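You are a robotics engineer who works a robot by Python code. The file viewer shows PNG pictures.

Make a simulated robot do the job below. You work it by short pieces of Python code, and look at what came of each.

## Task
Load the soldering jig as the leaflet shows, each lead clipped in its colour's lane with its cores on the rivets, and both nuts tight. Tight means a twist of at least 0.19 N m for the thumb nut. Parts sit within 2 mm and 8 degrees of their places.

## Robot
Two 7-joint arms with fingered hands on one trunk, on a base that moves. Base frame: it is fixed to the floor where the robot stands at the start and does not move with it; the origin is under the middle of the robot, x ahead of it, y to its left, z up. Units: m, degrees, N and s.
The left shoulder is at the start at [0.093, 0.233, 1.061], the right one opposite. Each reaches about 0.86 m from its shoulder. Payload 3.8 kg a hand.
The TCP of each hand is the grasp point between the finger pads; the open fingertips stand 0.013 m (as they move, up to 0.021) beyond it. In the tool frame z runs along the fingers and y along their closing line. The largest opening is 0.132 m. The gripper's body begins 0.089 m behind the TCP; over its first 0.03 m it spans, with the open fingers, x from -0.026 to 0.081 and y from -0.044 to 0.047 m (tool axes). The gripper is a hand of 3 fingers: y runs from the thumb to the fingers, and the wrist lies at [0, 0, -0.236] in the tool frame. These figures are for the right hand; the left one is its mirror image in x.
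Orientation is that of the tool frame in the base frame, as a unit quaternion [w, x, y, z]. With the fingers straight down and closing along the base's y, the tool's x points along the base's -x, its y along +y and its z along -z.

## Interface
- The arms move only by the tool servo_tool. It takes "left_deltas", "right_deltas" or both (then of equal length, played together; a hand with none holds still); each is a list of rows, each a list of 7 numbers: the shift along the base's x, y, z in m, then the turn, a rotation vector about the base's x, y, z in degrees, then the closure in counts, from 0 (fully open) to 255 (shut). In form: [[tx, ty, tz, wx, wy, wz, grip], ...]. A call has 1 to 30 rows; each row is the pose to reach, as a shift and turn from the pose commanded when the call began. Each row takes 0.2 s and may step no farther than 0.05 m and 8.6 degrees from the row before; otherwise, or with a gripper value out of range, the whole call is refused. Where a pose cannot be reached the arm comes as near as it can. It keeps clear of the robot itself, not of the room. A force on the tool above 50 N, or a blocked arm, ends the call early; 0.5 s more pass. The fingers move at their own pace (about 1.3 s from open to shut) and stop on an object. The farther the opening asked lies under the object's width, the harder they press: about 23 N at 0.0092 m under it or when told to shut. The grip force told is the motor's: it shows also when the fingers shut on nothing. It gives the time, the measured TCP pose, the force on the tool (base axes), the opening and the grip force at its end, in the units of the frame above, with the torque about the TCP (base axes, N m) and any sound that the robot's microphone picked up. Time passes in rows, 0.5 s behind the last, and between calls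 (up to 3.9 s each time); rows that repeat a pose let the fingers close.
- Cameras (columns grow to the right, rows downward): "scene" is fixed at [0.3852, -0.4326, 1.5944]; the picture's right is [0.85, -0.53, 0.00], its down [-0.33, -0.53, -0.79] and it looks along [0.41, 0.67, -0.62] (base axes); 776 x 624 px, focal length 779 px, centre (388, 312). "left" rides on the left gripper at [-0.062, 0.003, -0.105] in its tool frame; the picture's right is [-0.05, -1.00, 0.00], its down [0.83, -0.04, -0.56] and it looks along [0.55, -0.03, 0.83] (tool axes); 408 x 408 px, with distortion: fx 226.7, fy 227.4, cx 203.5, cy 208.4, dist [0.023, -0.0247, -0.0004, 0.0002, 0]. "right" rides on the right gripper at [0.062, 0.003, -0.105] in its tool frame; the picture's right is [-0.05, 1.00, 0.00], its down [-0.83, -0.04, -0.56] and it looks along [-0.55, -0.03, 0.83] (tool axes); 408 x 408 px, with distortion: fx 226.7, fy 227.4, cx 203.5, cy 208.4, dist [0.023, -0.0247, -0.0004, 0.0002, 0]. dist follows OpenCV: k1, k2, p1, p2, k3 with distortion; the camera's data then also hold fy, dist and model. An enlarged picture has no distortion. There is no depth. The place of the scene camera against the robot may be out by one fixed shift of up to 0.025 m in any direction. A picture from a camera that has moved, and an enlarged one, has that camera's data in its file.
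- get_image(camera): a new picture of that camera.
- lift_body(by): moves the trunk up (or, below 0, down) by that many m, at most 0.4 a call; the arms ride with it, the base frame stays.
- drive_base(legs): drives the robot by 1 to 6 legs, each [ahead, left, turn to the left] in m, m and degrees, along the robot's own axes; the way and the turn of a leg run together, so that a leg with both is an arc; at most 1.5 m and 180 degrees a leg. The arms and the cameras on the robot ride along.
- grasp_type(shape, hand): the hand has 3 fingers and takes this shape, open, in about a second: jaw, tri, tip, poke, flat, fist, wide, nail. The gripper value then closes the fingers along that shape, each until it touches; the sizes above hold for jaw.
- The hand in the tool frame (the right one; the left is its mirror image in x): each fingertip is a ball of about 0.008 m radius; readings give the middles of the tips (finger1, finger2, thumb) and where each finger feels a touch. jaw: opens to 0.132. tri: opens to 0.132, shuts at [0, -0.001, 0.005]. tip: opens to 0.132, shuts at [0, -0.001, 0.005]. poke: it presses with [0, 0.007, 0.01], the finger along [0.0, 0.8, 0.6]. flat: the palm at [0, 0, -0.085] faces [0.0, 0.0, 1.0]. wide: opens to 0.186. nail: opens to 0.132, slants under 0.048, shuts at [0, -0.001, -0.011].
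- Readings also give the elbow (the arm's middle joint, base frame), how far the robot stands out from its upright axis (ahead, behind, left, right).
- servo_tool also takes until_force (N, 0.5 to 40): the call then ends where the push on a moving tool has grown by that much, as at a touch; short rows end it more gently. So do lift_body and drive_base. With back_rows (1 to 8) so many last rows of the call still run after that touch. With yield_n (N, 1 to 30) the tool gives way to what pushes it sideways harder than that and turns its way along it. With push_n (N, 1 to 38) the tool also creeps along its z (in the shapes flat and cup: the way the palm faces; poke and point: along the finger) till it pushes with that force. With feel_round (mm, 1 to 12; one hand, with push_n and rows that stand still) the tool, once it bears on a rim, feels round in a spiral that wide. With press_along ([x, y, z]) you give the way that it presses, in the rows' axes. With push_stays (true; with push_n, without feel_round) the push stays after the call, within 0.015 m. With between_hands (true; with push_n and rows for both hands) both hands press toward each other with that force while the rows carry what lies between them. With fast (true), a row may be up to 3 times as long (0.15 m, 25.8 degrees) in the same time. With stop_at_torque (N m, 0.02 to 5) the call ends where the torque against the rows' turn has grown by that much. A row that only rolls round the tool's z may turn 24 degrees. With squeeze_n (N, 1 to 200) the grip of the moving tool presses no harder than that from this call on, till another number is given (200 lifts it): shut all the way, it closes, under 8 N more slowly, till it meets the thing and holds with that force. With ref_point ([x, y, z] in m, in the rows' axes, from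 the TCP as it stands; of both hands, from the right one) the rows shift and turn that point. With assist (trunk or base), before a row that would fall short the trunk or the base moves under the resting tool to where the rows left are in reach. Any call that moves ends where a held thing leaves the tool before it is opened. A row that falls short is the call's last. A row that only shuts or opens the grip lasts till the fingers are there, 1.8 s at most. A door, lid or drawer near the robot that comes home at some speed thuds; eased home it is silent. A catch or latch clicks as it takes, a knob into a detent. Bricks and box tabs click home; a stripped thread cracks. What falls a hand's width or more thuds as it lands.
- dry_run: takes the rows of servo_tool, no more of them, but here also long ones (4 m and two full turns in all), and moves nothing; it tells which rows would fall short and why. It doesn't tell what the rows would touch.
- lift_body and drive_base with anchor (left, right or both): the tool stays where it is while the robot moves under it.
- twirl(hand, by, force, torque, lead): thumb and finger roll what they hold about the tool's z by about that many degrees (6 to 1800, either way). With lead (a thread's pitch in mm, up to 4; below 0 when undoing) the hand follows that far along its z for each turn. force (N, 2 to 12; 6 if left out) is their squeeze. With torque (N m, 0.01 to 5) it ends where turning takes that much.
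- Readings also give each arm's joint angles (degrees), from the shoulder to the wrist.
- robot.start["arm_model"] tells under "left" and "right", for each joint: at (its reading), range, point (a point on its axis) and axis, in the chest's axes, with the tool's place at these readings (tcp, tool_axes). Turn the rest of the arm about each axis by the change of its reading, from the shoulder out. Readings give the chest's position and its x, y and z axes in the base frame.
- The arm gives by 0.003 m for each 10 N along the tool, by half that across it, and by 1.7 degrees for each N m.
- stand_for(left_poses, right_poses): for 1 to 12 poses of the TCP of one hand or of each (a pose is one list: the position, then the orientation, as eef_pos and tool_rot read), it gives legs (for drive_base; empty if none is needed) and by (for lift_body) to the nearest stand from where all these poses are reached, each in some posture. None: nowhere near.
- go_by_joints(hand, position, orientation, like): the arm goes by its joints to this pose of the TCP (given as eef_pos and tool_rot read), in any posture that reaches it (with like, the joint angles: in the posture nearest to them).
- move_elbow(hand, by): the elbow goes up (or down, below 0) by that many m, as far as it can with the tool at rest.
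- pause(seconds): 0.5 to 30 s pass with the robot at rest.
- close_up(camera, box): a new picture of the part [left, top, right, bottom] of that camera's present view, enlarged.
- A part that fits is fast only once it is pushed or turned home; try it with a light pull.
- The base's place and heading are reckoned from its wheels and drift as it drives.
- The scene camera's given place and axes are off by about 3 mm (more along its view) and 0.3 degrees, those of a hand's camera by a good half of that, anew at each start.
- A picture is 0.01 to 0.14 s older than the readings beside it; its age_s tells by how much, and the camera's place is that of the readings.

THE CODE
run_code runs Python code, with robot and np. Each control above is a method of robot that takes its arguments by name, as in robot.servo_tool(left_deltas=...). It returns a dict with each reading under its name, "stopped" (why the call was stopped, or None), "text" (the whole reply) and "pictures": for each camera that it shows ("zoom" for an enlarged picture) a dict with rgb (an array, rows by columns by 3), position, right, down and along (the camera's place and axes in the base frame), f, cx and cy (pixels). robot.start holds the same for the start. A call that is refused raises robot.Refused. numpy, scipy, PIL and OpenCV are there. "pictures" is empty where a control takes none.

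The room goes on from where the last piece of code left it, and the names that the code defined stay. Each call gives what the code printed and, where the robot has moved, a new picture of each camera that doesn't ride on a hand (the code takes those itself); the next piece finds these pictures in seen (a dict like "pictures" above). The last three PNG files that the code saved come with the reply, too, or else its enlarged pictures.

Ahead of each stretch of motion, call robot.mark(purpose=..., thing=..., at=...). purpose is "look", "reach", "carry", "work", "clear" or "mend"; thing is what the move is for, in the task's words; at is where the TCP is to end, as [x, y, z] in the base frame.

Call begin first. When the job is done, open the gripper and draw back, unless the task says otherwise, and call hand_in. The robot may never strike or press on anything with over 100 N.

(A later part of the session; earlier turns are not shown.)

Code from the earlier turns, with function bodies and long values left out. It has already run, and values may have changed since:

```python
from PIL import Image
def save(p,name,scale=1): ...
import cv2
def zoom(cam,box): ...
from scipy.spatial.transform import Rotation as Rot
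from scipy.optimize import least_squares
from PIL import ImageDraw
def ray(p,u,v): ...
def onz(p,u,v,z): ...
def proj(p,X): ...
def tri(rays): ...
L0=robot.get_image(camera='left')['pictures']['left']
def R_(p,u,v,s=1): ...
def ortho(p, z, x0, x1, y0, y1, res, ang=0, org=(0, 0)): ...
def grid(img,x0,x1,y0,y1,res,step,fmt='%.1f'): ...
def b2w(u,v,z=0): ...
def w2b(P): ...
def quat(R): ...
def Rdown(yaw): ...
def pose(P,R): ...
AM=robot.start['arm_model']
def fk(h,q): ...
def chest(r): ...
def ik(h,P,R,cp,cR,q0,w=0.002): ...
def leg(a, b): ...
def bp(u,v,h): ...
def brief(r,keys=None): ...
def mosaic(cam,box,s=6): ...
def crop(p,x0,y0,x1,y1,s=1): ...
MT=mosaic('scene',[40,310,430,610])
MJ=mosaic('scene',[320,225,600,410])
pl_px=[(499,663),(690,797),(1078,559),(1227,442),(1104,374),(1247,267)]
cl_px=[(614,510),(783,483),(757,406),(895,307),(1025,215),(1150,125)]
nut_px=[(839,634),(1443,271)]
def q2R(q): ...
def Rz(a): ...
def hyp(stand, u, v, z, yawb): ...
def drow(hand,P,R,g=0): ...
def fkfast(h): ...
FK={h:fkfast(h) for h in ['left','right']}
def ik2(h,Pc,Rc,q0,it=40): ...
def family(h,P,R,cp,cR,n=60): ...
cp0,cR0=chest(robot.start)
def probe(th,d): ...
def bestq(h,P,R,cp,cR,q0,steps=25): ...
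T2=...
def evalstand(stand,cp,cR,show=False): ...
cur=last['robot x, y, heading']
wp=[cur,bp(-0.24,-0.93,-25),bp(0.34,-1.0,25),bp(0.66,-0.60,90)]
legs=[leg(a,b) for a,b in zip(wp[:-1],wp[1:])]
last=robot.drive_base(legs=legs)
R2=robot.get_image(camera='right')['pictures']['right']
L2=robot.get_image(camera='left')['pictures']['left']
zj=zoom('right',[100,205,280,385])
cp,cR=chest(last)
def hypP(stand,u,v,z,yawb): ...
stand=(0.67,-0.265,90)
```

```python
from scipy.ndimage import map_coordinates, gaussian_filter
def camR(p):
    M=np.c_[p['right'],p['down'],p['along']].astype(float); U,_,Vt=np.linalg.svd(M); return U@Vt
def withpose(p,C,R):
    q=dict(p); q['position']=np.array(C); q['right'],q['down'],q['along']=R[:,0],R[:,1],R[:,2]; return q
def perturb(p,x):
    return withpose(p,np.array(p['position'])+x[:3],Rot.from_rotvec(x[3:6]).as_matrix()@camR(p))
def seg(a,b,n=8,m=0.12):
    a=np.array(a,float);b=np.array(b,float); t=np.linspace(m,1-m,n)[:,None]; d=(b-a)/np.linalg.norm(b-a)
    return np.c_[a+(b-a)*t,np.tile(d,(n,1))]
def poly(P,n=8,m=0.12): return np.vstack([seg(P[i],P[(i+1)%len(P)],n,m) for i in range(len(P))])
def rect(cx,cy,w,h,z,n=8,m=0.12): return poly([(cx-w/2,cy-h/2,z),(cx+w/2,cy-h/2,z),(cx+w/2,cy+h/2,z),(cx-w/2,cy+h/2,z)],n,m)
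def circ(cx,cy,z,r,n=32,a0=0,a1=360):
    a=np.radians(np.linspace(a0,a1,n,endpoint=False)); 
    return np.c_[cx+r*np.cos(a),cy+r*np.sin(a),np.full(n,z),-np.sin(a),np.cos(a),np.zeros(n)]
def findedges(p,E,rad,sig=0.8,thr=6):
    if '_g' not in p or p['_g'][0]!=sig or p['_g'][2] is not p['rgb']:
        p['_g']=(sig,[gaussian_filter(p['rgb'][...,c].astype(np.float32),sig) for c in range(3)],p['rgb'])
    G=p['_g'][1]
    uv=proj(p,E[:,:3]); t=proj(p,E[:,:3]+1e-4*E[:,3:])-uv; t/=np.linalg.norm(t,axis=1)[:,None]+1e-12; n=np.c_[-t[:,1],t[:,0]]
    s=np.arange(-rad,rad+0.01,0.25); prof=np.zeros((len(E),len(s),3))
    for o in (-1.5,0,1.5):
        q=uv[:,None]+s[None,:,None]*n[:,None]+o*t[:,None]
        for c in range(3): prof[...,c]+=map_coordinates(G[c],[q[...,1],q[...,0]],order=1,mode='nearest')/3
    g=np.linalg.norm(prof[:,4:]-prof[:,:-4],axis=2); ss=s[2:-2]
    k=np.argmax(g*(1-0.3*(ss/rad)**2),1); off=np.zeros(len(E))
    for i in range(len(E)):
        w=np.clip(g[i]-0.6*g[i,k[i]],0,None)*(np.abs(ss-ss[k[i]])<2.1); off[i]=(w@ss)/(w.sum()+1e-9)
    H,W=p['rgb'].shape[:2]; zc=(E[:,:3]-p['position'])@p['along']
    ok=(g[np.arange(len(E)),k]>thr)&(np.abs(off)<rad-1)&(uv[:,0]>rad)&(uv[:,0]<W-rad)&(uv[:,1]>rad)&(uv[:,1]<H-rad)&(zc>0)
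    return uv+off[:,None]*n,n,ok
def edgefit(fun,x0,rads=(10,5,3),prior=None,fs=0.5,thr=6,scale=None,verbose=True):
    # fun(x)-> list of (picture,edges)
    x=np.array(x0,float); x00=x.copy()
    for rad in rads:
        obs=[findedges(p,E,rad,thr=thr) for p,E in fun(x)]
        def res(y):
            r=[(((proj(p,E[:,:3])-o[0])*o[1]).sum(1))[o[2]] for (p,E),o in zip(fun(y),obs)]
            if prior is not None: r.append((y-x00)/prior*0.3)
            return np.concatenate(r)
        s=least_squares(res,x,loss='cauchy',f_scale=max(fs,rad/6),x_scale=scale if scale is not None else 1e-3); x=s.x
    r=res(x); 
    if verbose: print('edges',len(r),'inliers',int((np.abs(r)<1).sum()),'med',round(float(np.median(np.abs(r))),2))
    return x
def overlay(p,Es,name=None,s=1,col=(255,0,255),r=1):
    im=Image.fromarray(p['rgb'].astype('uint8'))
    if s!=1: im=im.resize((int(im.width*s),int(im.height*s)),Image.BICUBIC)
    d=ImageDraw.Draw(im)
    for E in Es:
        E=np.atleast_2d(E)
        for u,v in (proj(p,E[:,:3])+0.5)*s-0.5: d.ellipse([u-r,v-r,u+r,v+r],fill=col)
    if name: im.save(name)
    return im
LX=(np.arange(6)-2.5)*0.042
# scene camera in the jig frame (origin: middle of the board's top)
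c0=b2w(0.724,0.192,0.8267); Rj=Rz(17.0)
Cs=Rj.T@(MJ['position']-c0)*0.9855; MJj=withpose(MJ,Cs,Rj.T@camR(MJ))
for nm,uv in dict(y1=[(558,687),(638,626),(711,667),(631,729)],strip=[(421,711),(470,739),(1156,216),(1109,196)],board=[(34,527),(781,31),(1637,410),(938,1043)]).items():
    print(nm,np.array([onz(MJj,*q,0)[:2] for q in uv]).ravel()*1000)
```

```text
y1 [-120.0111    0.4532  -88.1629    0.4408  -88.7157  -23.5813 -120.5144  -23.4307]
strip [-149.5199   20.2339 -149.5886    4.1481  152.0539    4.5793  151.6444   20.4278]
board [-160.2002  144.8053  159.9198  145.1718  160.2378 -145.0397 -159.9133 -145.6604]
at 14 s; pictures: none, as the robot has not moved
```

```python
def toJ(p,T):  # T=(origin, yaw deg) of the jig frame in the base frame
    R=Rz(T[1]); return withpose(p,R.T@(np.array(p['position'])-T[0]),R.T@camR(p))
a=onz(R2,(1003-612)/1.5,368/1.5,0.8267); b=onz(R2,(775-612)/1.5,377/1.5,0.8267)
yw=np.degrees(np.arctan2(*(b-a)[1::-1])); TJ2=((a+b)/2+Rz(yw)@[0,0.145,0],yw); print(TJ2)
ZJ2=mosaic('right',[105,225,275,335]); zjj=toJ(ZJ2,TJ2)
def planar(py=-0.0115,pw=0.032,ph=0.024,sy=0.012,sw=0.302,sh=0.016,sx=0.001):
    return np.vstack([rect(x,py,pw,ph,0,5) for x in LX]+[rect(sx,sy,sw,sh,0,12,0.05)])
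pr=np.array([.05,.05,.05,.004,.004,.05])
x=edgefit(lambda x:[(perturb(MJj,x),planar())],np.zeros(6),(8,4,3),pr); MJj=perturb(MJj,x); print(x)
x=edgefit(lambda x:[(perturb(zjj,x),planar())],np.zeros(6),(25,14,8,4,3),pr); zjj=perturb(zjj,x); print(x)
overlay(zjj,[planar()],'a.png',1.6)
overlay(MJj,[planar()],'b.png',1)
```

```text
(array([1.0338, 0.3181, 0.8267]), np.float64(15.211297056453567))
edges 162 inliers 162 med 0.14
[ 0.0012  0.0109 -0.0058 -0.0056 -0.0034 -0.0031]
edges 162 inliers 162 med 0.06
[-0.0016  0.0046 -0.0074 -0.0055  0.0018 -0.0063]
at 14 s; pictures: a.png, b.png
```

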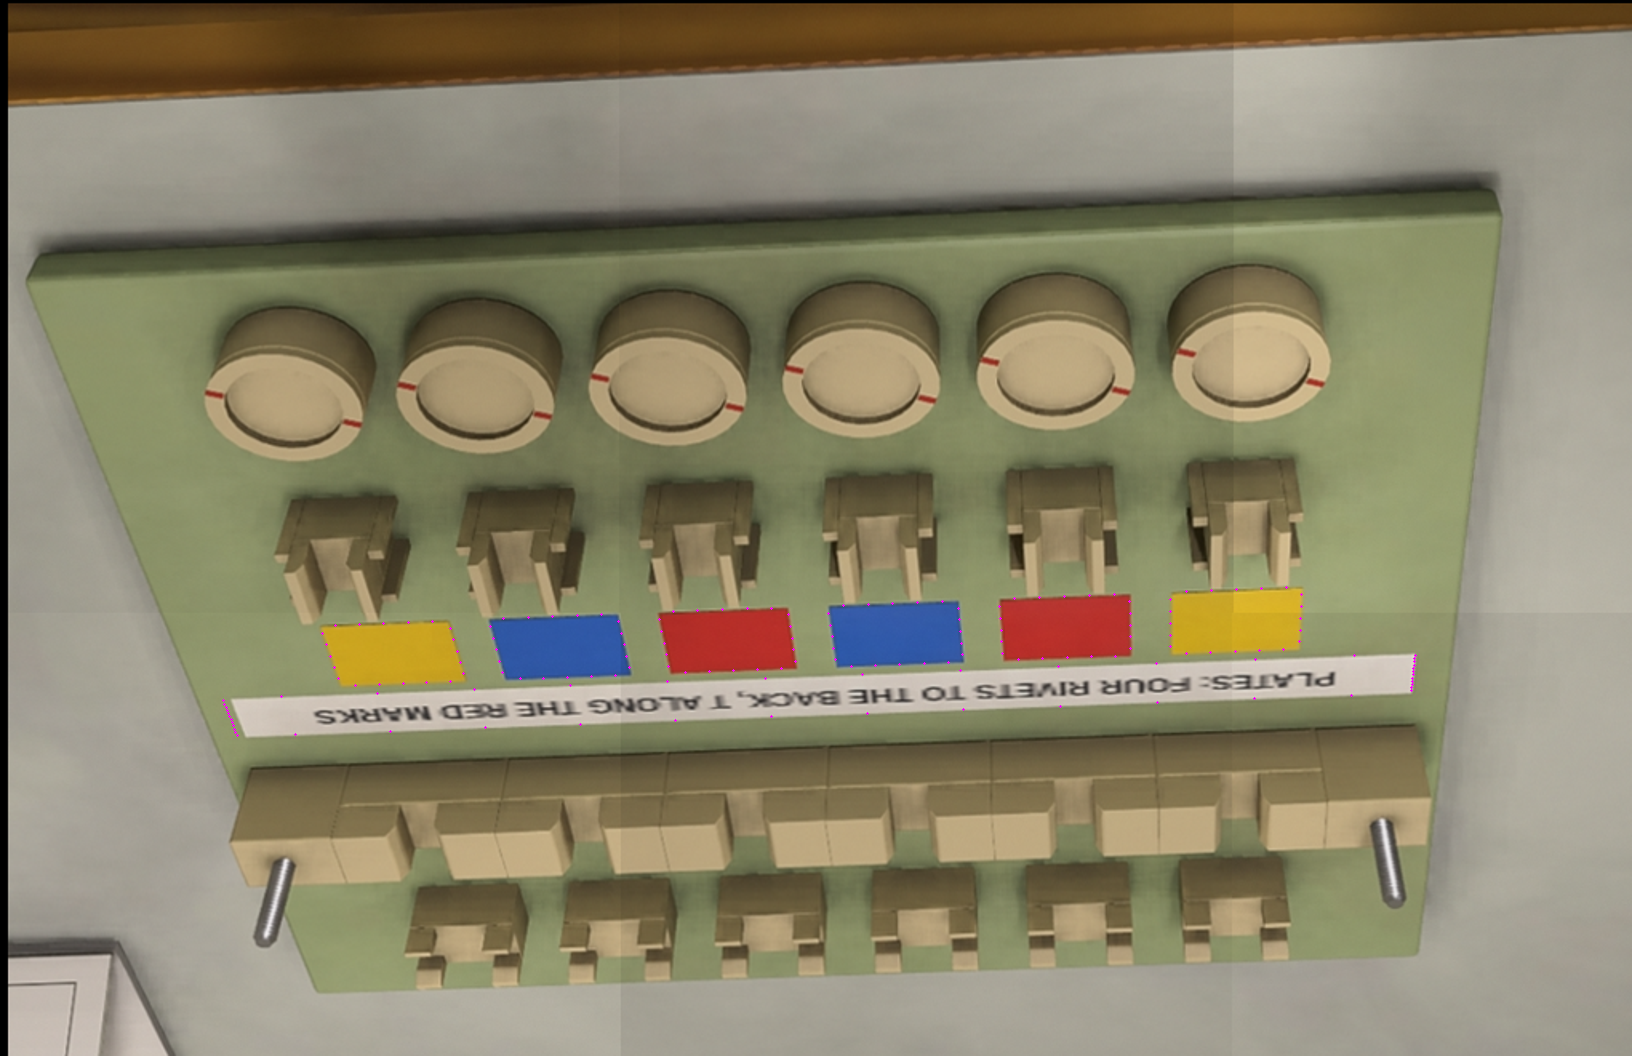

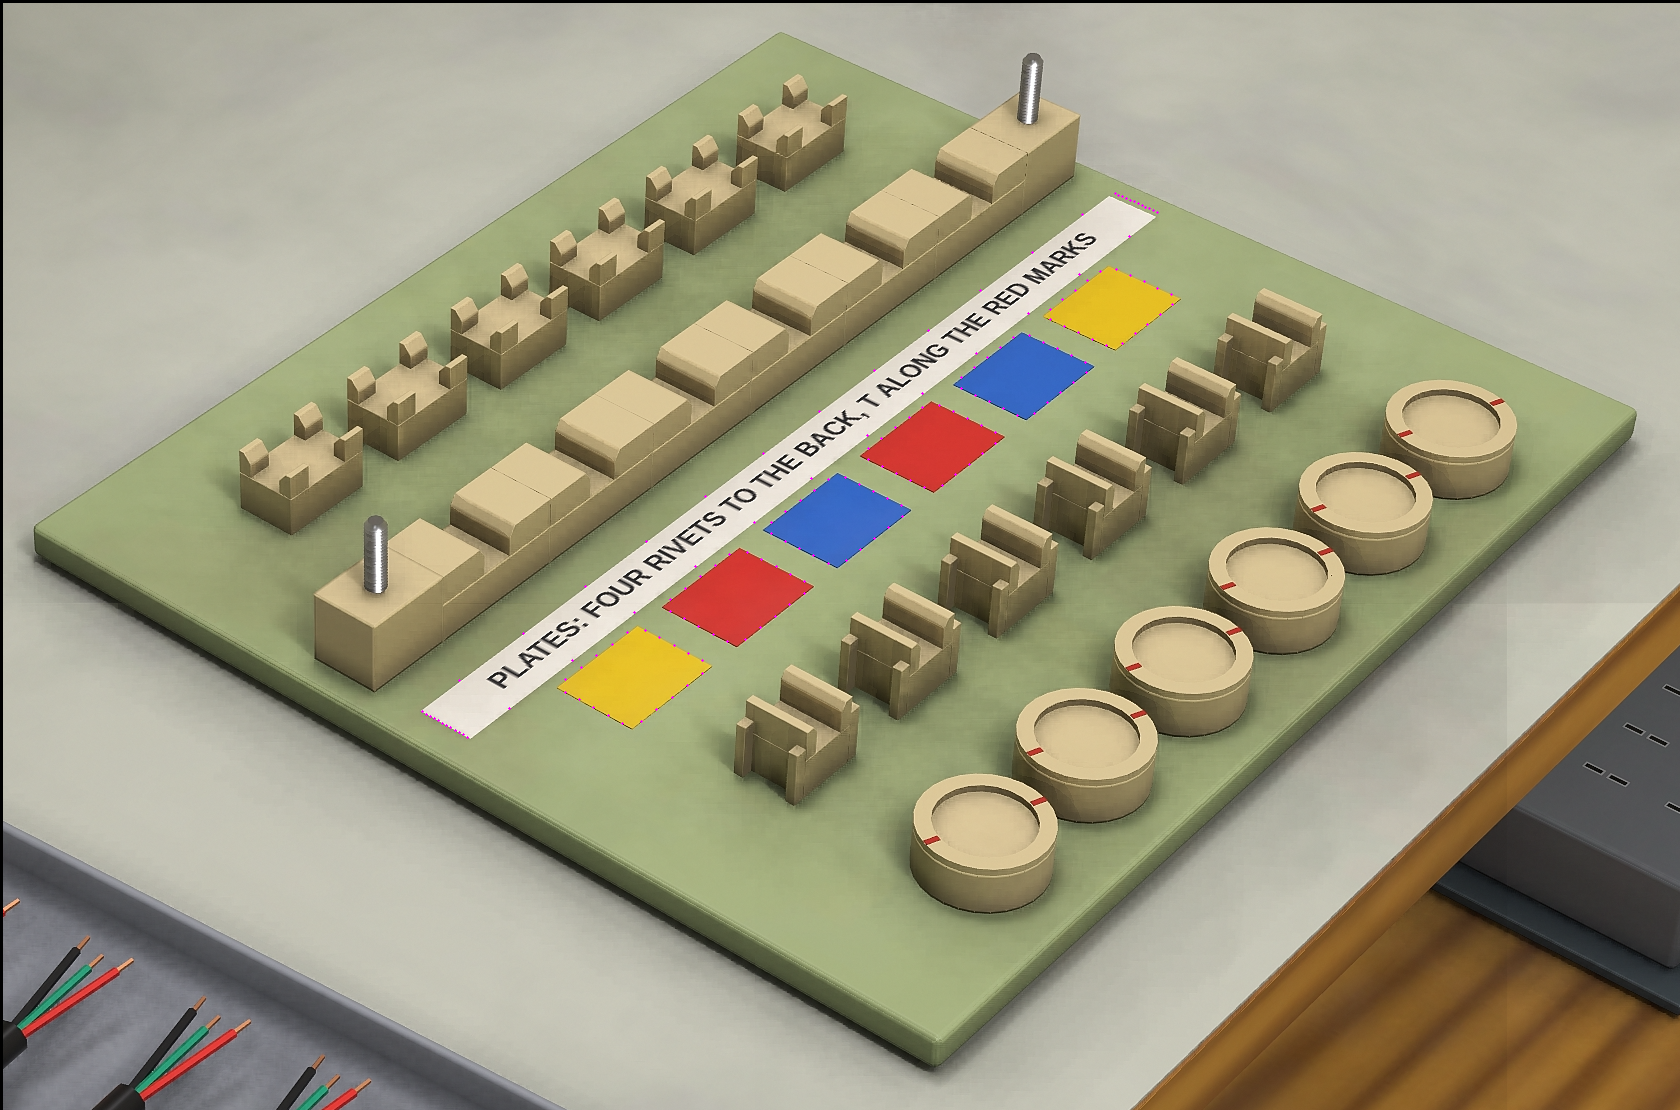

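```python
def planar(py=-0.0115,pw=0.032,ph=0.024,sy=0.012,sw=0.300,sh=0.016,sx=0.0):
    return np.vstack([rect(x,py,pw,ph,0,5) for x in LX]+[rect(sx,sy,sw,sh,0,12,0.05)])
def T2v(a,b,pb=None,sb=1):
    X,e=tri([R_(zjj,*a,1.6),R_(pb or MJj,*b,sb)]); return np.round(X*1000,1),round(e[0]*1000,2)
sc=lambda p: withpose(p,MJj['position'],camR(MJj))
for nm,a,b in [('n1 L',(1315,383),(932,841)),('n1 R',(1186,353),(1038,801)),('n6 L',(351,424),(1405,434)),('n6 R',(214,395),(1497,402)),
   ('stud1 top',(1397,900),(376,520)),('stud2 top',(265,938),(1033,57)),('comb top FL',(1430,797),(374,627)),('comb bot FL',(1414,725),(374,691)),('comb top BL',(1422,845),(314,595)),('comb top FR',(231,843),(1080,116))]:
    print(nm,*T2v(a,b))
zjc=crop(zjj,690,270,900,640,5); save(zjc,'a.png')
mjc=crop(MJj,720,650,880,820,6); save(mjc,'b.png')
mjd=crop(MJj,225,390,545,620,4); save(mjd,'c.png')
```

```text
n1 L [-119.1 -111.4   14.6] 0.23
n1 R [ -91.2 -122.1   14.6] 0.09
n6 L [  91.2 -111.1   14.3] 0.28
n6 R [ 118.8 -122.2   14.7] 0.19
stud1 top [-140.3   43.1   41.5] 0.4
stud2 top [139.9  43.6  40.8] 0.4
comb top FL [-151.8   33.6   20.2] 0.07
comb bot FL [-151.5   33.8   -0.3] 0.13
comb top BL [-151.2   54.    19.8] 0.52
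comb top FR [151.  33.  21.] 0.24
at 14 s; pictures: a.png, b.png, c.png
```

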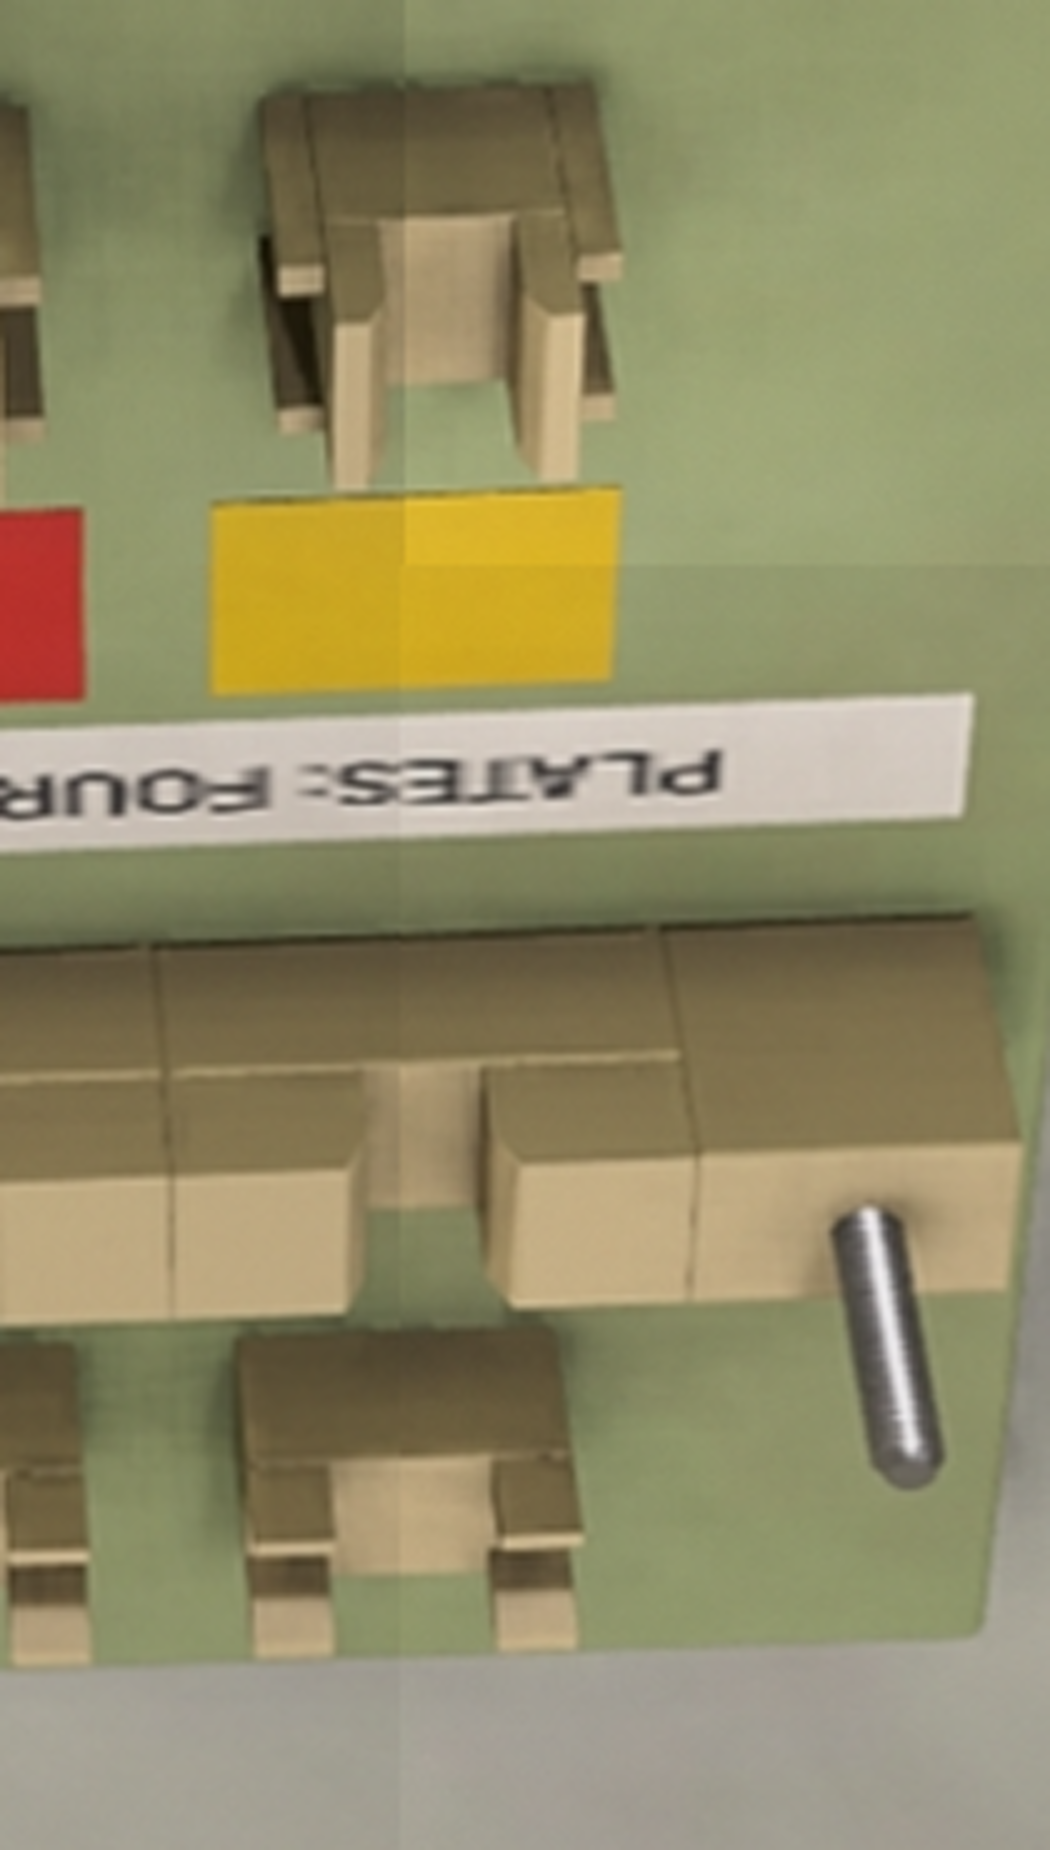

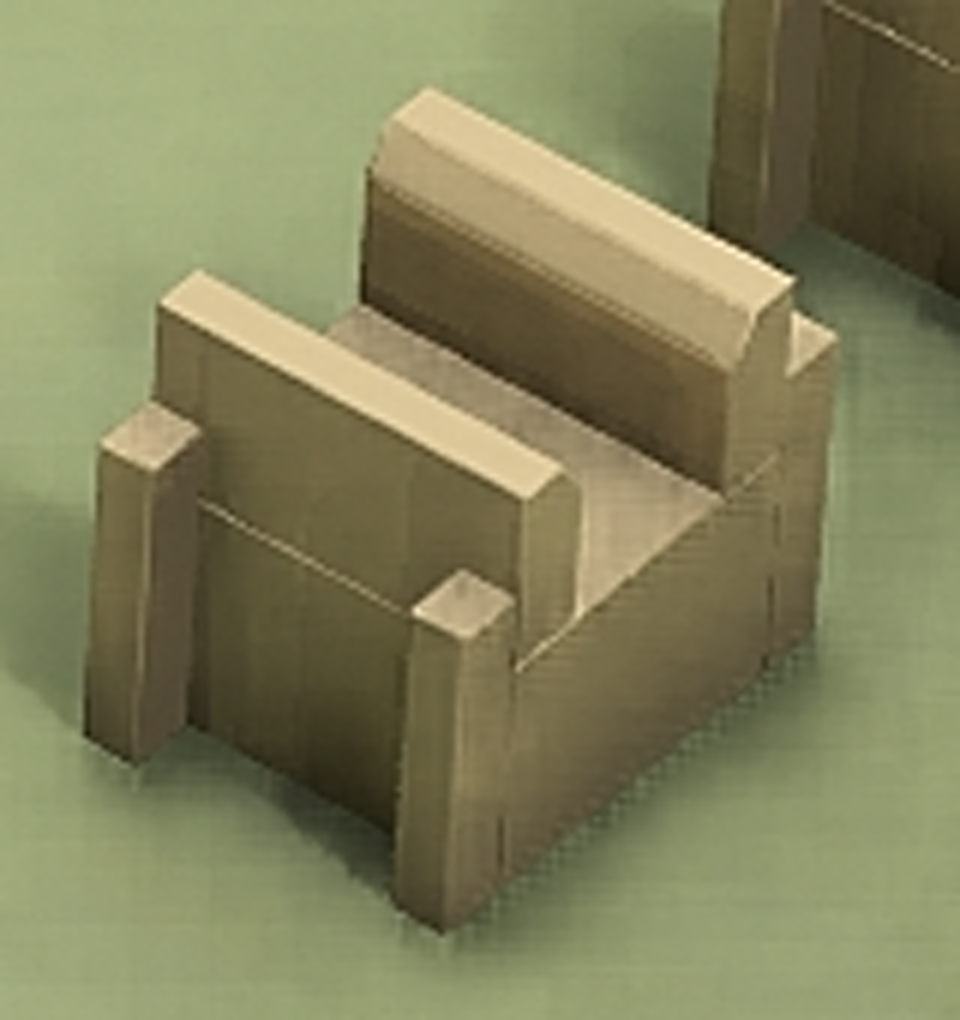

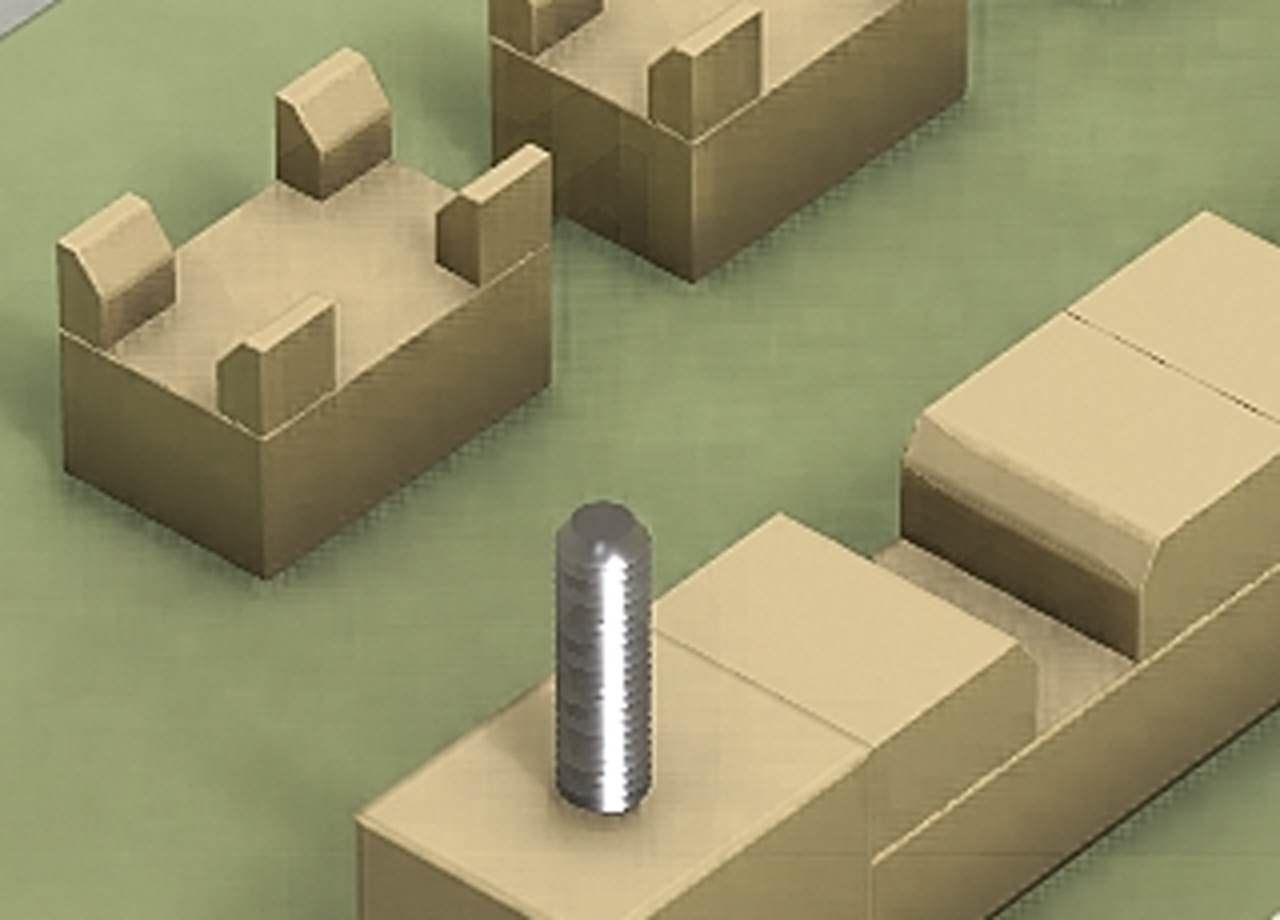

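```python
def T3(a,b,pb):
    X,e=tri([ray(zjc,*a),ray(pb,*b)]); return np.round(X*1000+[105,0,0],1),round(e[0]*1000,2)
for nm,a,b in [('post FL bottom',(594,81),(442,934)),('post FL top outer',(622,252),(466,640)),('post FL top back outer',(621,278),(412,612)),('wall L top front outer',(584,311),(524,501)),('wall L top front inner',(541,314),(559,464)),
   ('wall L top back outer',(577,479),(160,303)),('wall R top front outer',(335,322),(794,281)),('wall R top front inner',(373,320),(757,315)),('wall R top back outer',(333,490),(430,88)),
   ('floor R front',(381,217),(724,495)),('floor L front',(514,214),(578,618)),('post FR top outer',(279,267),(836,337)),('post BL top front outer',(615,394),(154,469)),('post BL top back outer',(613,418),(101,444))]:
    print(nm,*T3(a,b,mjc))
for nm,a,b in [('holder bot FL',(553,1328),(266,579)),('holder top FL',(568,1455),(264,438)),('holder top FR',(249,1467),(551,246)),('post FL top',(582,1535),(260,352)),('post FR top',(252,1545),(551,151)),('post BL top',(577,1648),(58,244)),('post BR top',(257,1658),(347,47)),
   ('comb top slot R front',(350,1166),(1162,538)),('comb top slot L front',(523,1162),(1013,640)),('comb floor R',(363,1066),(1140,661)),('comb floor L',(482,1062),(1038,735)),('comb top slot L back',(512,1307),(780,513)),('stud',(908,1467),(602,519))]:
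    print(nm,*T3(a,b,mjd))
for nm,b,z in [('post BL foot inner',(106,348),0.0105),('post FL foot back',(220,411),0.0105),('post BR foot inner',(321,199),0.0105)]:
    print(nm,onz(mjd,*b,z)*1000+[105,0,0])
```

```text
post FL bottom [-12.5 -70.6   0.3] 0.07
post FL top outer [-12.4 -70.6  15.9] 0.04
post FL top back outer [-12.5 -67.9  15.9] 0.03
wall L top front outer [ -9.  -70.6  21. ] 0.06
wall L top front inner [ -6.  -70.   20.6] 0.06
wall L top back outer [ -9.  -52.3  21.1] 0.05
wall R top front outer [  8.8 -70.6  21.1] 0.06
wall R top front inner [  6.1 -70.8  21.2] 0.04
wall R top back outer [  8.8 -52.3  21.2] 0.09
floor R front [  4.6 -71.   12.5] 0.22
floor L front [ -5.1 -70.9  12.4] 0.06
post FR top outer [ 12.3 -70.5  15.9] 0.0
post BL top front outer [-12.4 -54.9  15.9] 0.03
post BL top back outer [-12.4 -52.2  15.8] 0.07
holder bot FL [-13.7  91.1  -0.5] 0.07
holder top FL [-13.5  91.3  11. ] 0.12
holder top FR [13.8 90.8 11.2] 0.24
post FL top [-13.8  91.3  18.1] 0.11
post FR top [14.3 91.2 18.1] 0.02
post BL top [-13.9 108.8  18. ] 0.16
post BR top [ 13.8 108.6  18.2] 0.0
comb top slot R front [ 6.8 33.3 20.6] 0.21
comb top slot L front [-7.1 33.9 20.4] 0.19
comb floor R [ 4.8 33.2 11.9] 0.21
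comb floor L [-4.9 33.5 11.7] 0.15
comb top slot L back [-6.7 53.5 20.4] 0.07
stud [-34.8  43.8  41.2] 0.26
post BL foot inner [-12.9785 105.524   10.5   ]
post FL foot back [-13.0172  95.5517  10.5   ]
post BR foot inner [  8.0399 105.7228  10.5   ]
at 14 s; pictures: none, as the robot has not moved
```

```python
def jigedges(m=None,parts='pnc'):
    m=m if m is not None else JM
    ny,nz,ro,ri,cy,cz,by,bz=m[:8]
    E=[]
    if 'p' in parts: E.append(planar())
    for x in LX:
        if 'n' in parts: E+= [circ(x,ny,nz,ro,24),circ(x,ny,nz,ri,20)]
        if 'c' in parts:
            for s in (-1,1): E+=[seg((x+s*0.0089,cy-0.009,cz),(x+s*0.0089,cy+0.009,cz),4)]
    if 'c' in parts:
        for x0 in list(LX[:-1]+0.021)+[-0.13,0.13]:
            for s in (-1,1): E.append(seg((x0-0.012,by+s*0.01,bz),(x0+0.012,by+s*0.01,bz),4))
    return np.vstack(E)
JM=np.array([-0.1167,0.0145,0.0175,0.0128,-0.0614,0.021,0.0435,0.0203])
def f(x): return [(perturb(MJj,x[:6]),jigedges(x[12:])),(perturb(zjj,x[6:12]),jigedges(x[12:]))]
x=edgefit(f,np.r_[np.zeros(12),JM],(5,3,2.5),np.r_[pr,pr,np.full(8,0.01)])
MJj=perturb(MJj,x[:6]); zjj=perturb(zjj,x[6:12]); JM=x[12:]; print(x[:12],JM*1000)
# red marks
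def blobs(mask,amin=8):
    n,lab,st,cen=cv2.connectedComponentsWithStats(mask.astype(np.uint8)); return [(cen[i],st[i,4]) for i in range(1,n) if st[i,4]>=amin]
for p in (MJj,zjj):
    im=p['rgb'].astype(int); bl=blobs((im[...,0]>1.8*im[...,1])&(im[...,0]>100))
    P=np.array([onz(p,*c,JM[1]) for c,a in bl if a<400]); P=P[np.abs(P[:,1]-JM[0])<0.012]; P=P[np.argsort(P[:,0])]
    print(len(P),[(np.round((P[i]+P[i+1])[:2]*500,1).tolist(),round(float(np.degrees(np.arctan2(*(P[i+1]-P[i])[1::-1]))),1)) for i in range(0,len(P)-1,2)])
sc=lambda p: withpose(p,MJj['position'],camR(MJj))
MTj=sc(MT)
print('board foot',onz(MJj,936,1070,-0.0103),onz(MJj,938,1043,-0.0003))
for i,p in enumerate(pl_px): print('plate',i+1,onz(MTj,*p,-0.0055)*1000)
for i,p in enumerate(cl_px): print('clip',i+1,onz(MTj,*p,0.012)*1000)
for p in nut_px: print('nut',onz(MTj,*p,0.002)*1000)
print('bar',onz(MTj,244,813,0.008)*1000,onz(MTj,1209,1497,0.008)*1000)
Image.fromarray(np.vstack([np.hstack([crop(MTj,p[0]-80,p[1]-100,p[0]+80,p[1]+60,3)['rgb'] for p in pl_px[k:k+3]]) for k in (0,3)])).save('a.png')
```

```text
edges 1033 inliers 1026 med 0.11
[ 0.     -0.0021 -0.0007  0.0023  0.0003  0.0003  0.0006 -0.0011 -0.0017  0.0034  0.0006  0.0008] [-116.7426   14.0666   16.9266   12.6894  -61.3106   20.9059   43.4161   20.7065]
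12 [([-104.8, -116.7], -21.5), ([-62.9, -116.7], -21.4), ([-20.8, -116.7], -21.4), ([21.2, -116.7], -21.4), ([63.2, -116.7], -21.4), ([105.1, -116.6], -21.4)]
12 [([-105.0, -116.6], -21.5), ([-63.1, -116.5], -21.4), ([-21.0, -116.5], -21.5), ([21.0, -116.6], -21.6), ([63.1, -116.6], -21.4), ([105.0, -116.5], -21.4)]
board foot [-0.1588 -0.1437 -0.0103] [-0.1601 -0.1443 -0.0003]
plate 1 [-498.0554  187.8952   -5.5   ]
plate 2 [-494.0187  123.2308   -5.5   ]
plate 3 [-392.8474  116.9176   -5.5   ]
plate 4 [-345.1995  120.8695   -5.5   ]
plate 5 [-348.992   160.6666   -5.5   ]
plate 6 [-301.2009  164.4033   -5.5   ]
clip 1 [-461.1607  191.7645   12.    ]
clip 2 [-430.9338  170.4162   12.    ]
clip 3 [-419.3548  195.717    12.    ]
clip 4 [-377.2243  199.3407   12.    ]
clip 5 [-335.8566  202.5562   12.    ]
clip 6 [-293.7885  206.2571   12.    ]
nut [-446.7773  131.7117    2.    ]
nut [-276.1445  120.67      2.    ]
bar [-564.0806  177.9053    8.    ] [-539.8519 -101.6437    8.    ]
at 14 s; pictures: a.png
```

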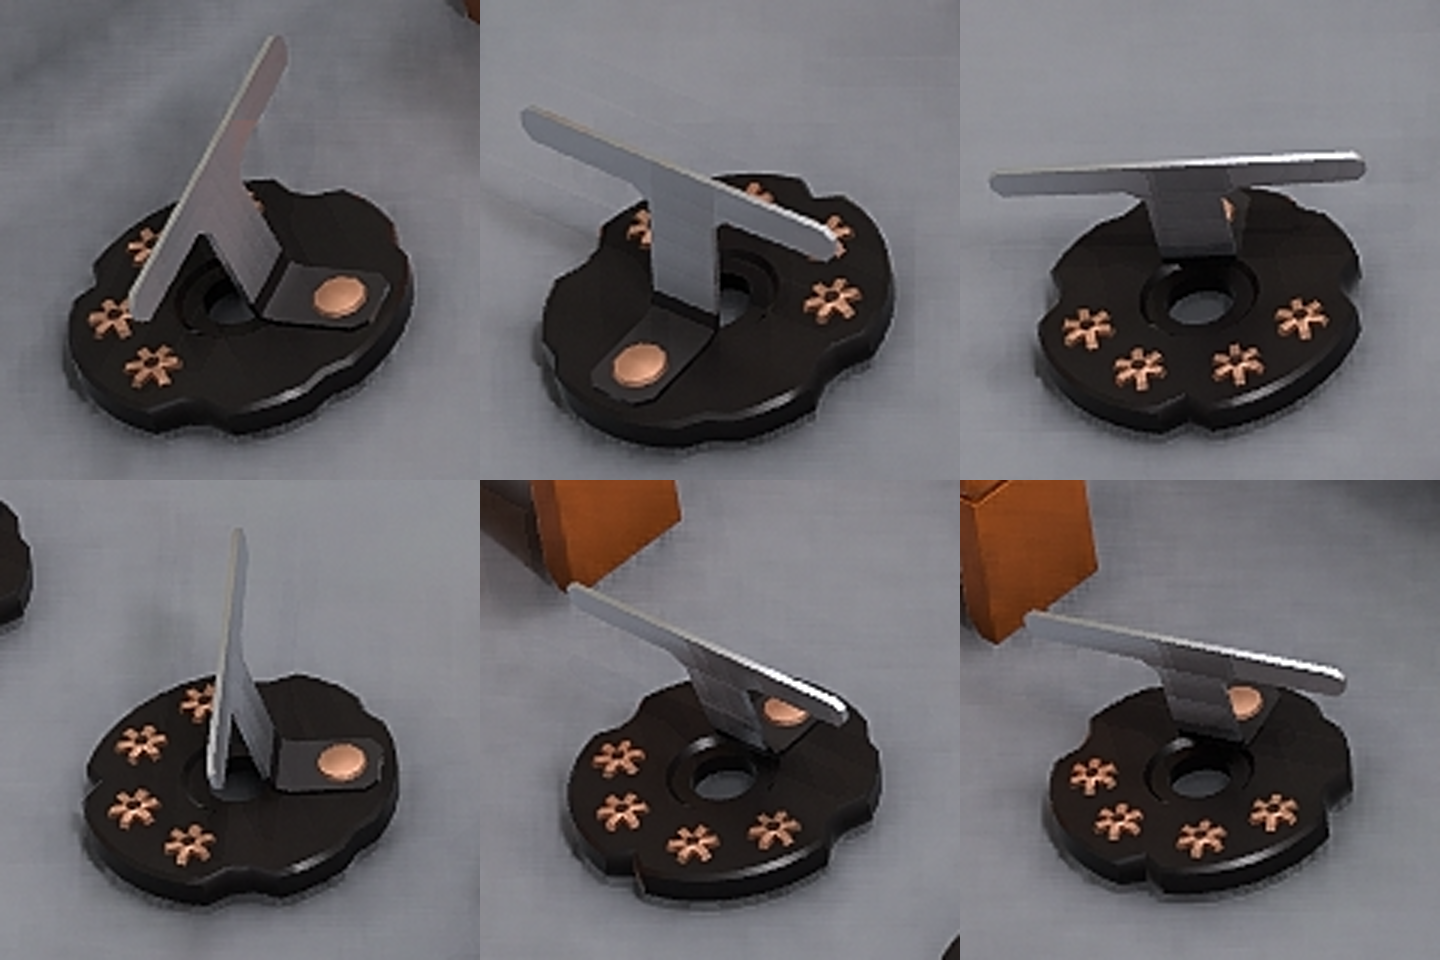

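```python
obs={0:dict(s4=(151,367),s3=(112,318),b=(339,297),tA=(279,40),tB=(136,312)),
1:dict(s1=(833,300),b=(640,365),tA=(838,245),tB=(521,120)),
2:dict(s1=(1088,327),s2=(1139,368),s3=(1238,364),s4=(1301,317),tA=(990,181),tB=(1365,165)),
3:dict(s2=(141,744),s3=(134,807),s4=(189,845),b=(341,761),tA=(238,533),tB=(214,780)),
4:dict(s1=(618,760),s2=(622,810),s3=(692,843),s4=(774,829),tA=(570,593),tB=(847,712)),
5:dict(s1=(1093,776),s2=(1118,821),s3=(1201,838),s4=(1273,811),tA=(1026,620),tB=(1346,682))}
def mont(i,uv):
    u=uv[0]-480*(i%3); v=uv[1]-480*(i//3); return np.array([(u+0.5)/3-0.5+pl_px[i][0]-80,(v+0.5)/3-0.5+pl_px[i][1]-100])
ZP=-0.0052
def pmodel(m):
    r,a1,a2,bx,by=m[:5]
    d={k:np.array([r*np.cos(np.radians(90+a)),r*np.sin(np.radians(90+a)),0]) for k,a in zip(['s1','s2','s3','s4'],[-a1,-a2,a2,a1])}
    d['b']=np.array([bx,by,0.0005]); d['tA']=np.array([m[5],m[6],m[9]]); d['tB']=np.array([m[7],m[8],m[9]]); return d
def resP(x):
    d=pmodel(x[18:]); o=[]
    for i in range(6):
        for k,uv in obs[i].items():
            o+=list(proj(MTj,np.array([x[3*i],x[3*i+1],ZP])+Rz(x[3*i+2])@d[k])-mont(i,uv))
    return np.array(o)
x0=[]
for i,yw in enumerate([70,-70,150,70,120,130]): x0+=list(onz(MTj,*pl_px[i],ZP)[:2])+[yw]
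s=least_squares(resP,x0+[0.009,60,20,0,-0.008,0.014,-0.005,-0.014,0.005,0.014],x_scale=[1e-3,1e-3,5]*6+[1e-3,5,5]+[1e-3]*7)
PL=s.x[:18].reshape(6,3); PM=s.x[18:]; print(PL,PM*[1000,1,1,1000,1000,1000,1000,1000,1000,1000],np.std(s.fun))
d=pmodel(PM); print('T angle',np.degrees(np.arctan2(*(d['tA']-d['tB'])[1::-1])),'mid',(d['tA']+d['tB'])*500)
im=overlay(MTj,[circ(p[0],p[1],ZP,0.012,40) for p in PL]+[circ(p[0],p[1],ZP,0.003,16) for p in PL],r=0.6)
Image.fromarray(np.vstack([np.hstack([cv2.resize(np.array(im)[p[1]-100:p[1]+60,p[0]-80:p[0]+80],None,fx=2.5,fy=2.5) for p in pl_px[k:k+3]]) for k in (0,3)])).save('a.png')
```

```text
[[ -0.4979   0.1888  34.3472]
 [ -0.494    0.1239 -74.4908]
 [ -0.3926   0.1175 134.639 ]
 [ -0.3448   0.1217  45.1353]
 [ -0.3483   0.1613 100.3059]
 [ -0.3005   0.1654 114.9759]] [  8.5857  68.2218  25.1143  -0.0252  -8.0882  14.0068  -0.4499 -13.9069  -0.6338  12.1602] 0.2506645417508633
T angle 0.3773856651995909 mid [ 0.0499 -0.5419 12.1602]
at 14 s; pictures: a.png
```

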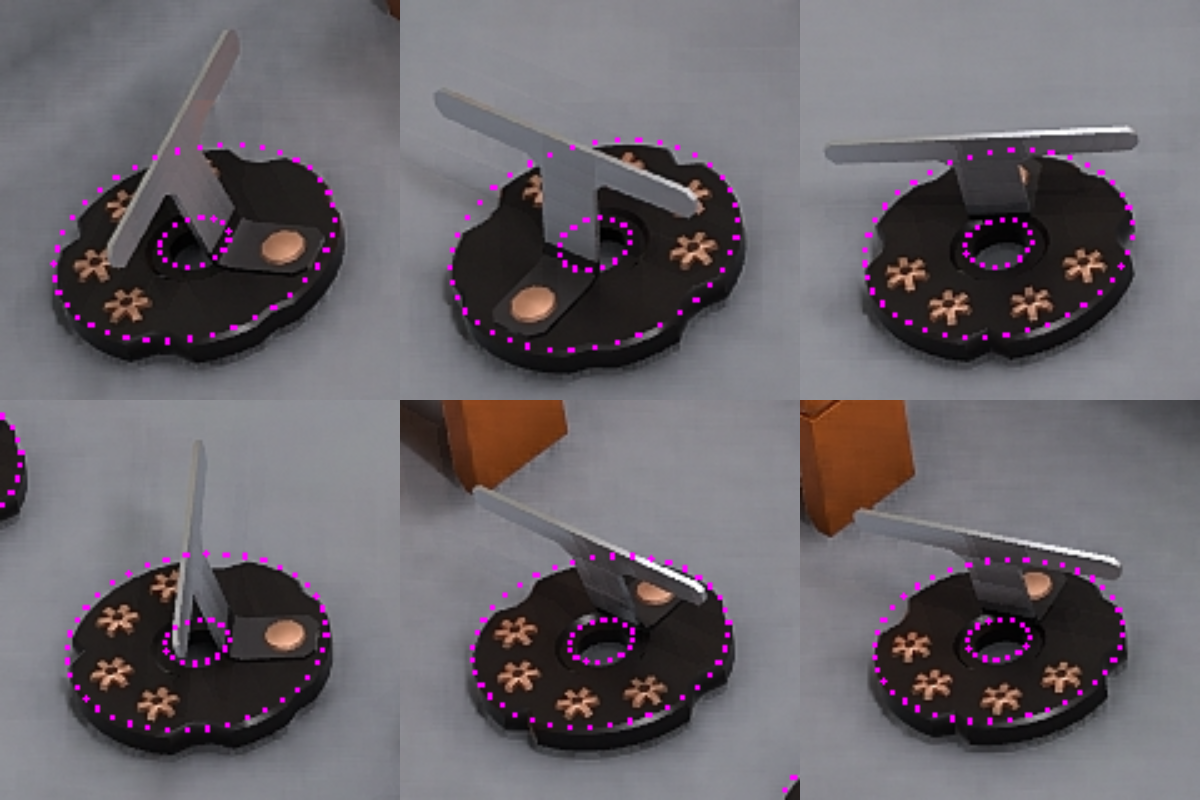

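```python
def regJ(pb,pj):
    # jig frame in base frame from one picture known in both
    R=camR(pb)@camR(pj).T; yw=np.degrees(np.arctan2(R[1,0]-R[0,1],R[0,0]+R[1,1]))
    return np.array(pb['position'])-R@np.array(pj['position']),yw,Rot.from_matrix(Rz(-yw)@R).as_rotvec(degrees=True)
o,yw,tl=regJ(ZJ2,zjj); print(o,yw,tl); TJ=(o,yw)
def J2B(P,T=None): T=T or TJ; return T[0]+Rz(T[1])@np.array(P,float)
def B2J(P,T=None): T=T or TJ; return Rz(-T[1])@(np.array(P,float)-T[0])
def Ry(a): return Rot.from_euler('y',a,degrees=True).as_matrix()
def Rx(a): return Rot.from_euler('x',a,degrees=True).as_matrix()
def hypJ(stand,P,R):
    x,y,h=last['robot x, y, heading']
    d=Rz(h-stand[2])@np.array([P[0]-stand[0],P[1]-stand[1],0]); return np.array([x,y,P[2]+TJ[0][2]])+d,Rz(h-stand[2])@R
print('robot in jig frame',B2J(list(last['robot x, y, heading'][:2])+[0]),last['robot x, y, heading'][2]-yw)
SJ=(-0.05,-0.45,90)
cp,cR=chest(last)
for Pj,tilt,ya in [((0.27,-0.04,0.09),30,180),((0.27,-0.06,0.09),30,170),((0.27,-0.1,0.09),30,165)]:
    P,R=hypJ(SJ,Pj,Rz(ya-180)@Ry(tilt)@Rdown(180))
    m,q,pts=bestq('right',P,R,cp,cR,np.array([110,50,-50,100,100,-85,-80.])); print(round(m),np.round(q),cR0@pts[3]+cp0)
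    print(robot.dry_run(right_deltas=[drow('right',P,R)])['text'].split('\n')[0][:250])
P,R=hypJ(SJ,(-0.40,0.12,0.13),Rdown(45))
m,q,pts=bestq('left',P,R,cp,cR,np.array([130,60,-100,70,110,-85,70.])); print(round(m),np.round(q),cR0@pts[3]+cp0)
```

```text
[1.0337 0.3156 0.8369] 15.52776618032081 [ 0.1221 -0.1411 -0.    ]
robot in jig frame [-0.0334 -0.7881 -0.8369] 89.3722338196792
29 [ 137.  115. -105.  115.  131.  -76. -158.] [ 0.1242 -0.5469  1.1331]
every row is in reach
22 [  85.  125.  -58.  122.  139.  -64. -155.] [ 0.0832 -0.5324  1.1784]
every row is in reach
13 [  92.  134.  -66.  131.  140.  -60. -153.] [ 0.0326 -0.5213  1.1897]
every row is in reach
26 [ 144.   80. -109.   81.  115.  -89.   71.] [0.2893 0.4523 1.194 ]
at 14 s; pictures: scene
```

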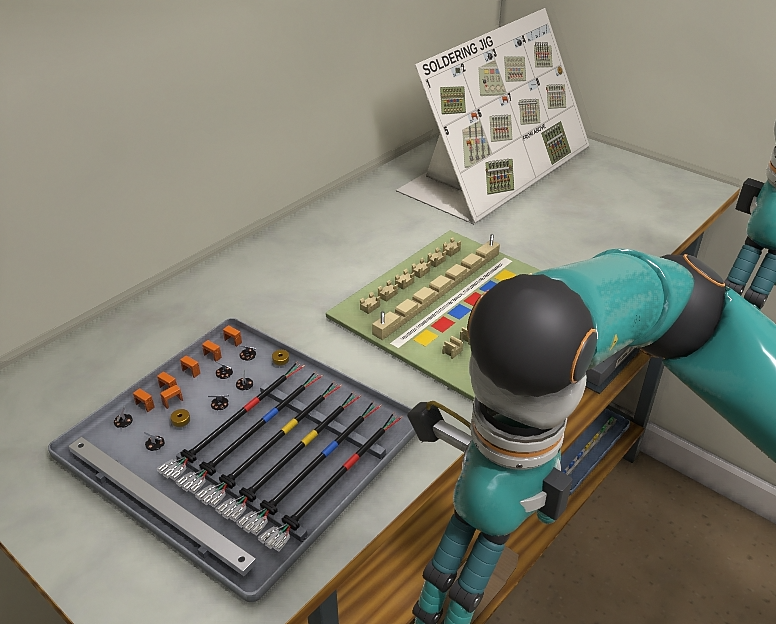

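```python
P,R=hypJ(SJ,(-0.345,0.122,0.12),Rdown(45.3))
m,q,pts=bestq('left',P,R,cp,cR,np.array([130,60,-100,70,110,-85,70.])); print(round(m),np.round(q),B2J(P))
robot.mark(purpose='reach',thing='first plate',at=[float(v) for v in P])
try:
    last=robot.go_by_joints(hand='left',position=[float(v) for v in P],orientation=quat(R),like=[float(v) for v in q]); brief(last)
except robot.Refused as e: print('refused',e)
```

```text
27 [ 141.   75. -104.   85.  114.  -88.   80.] [-0.3221 -0.2129  0.12  ]
refused it found no way there; nothing moved
at 14 s; pictures: scene
```

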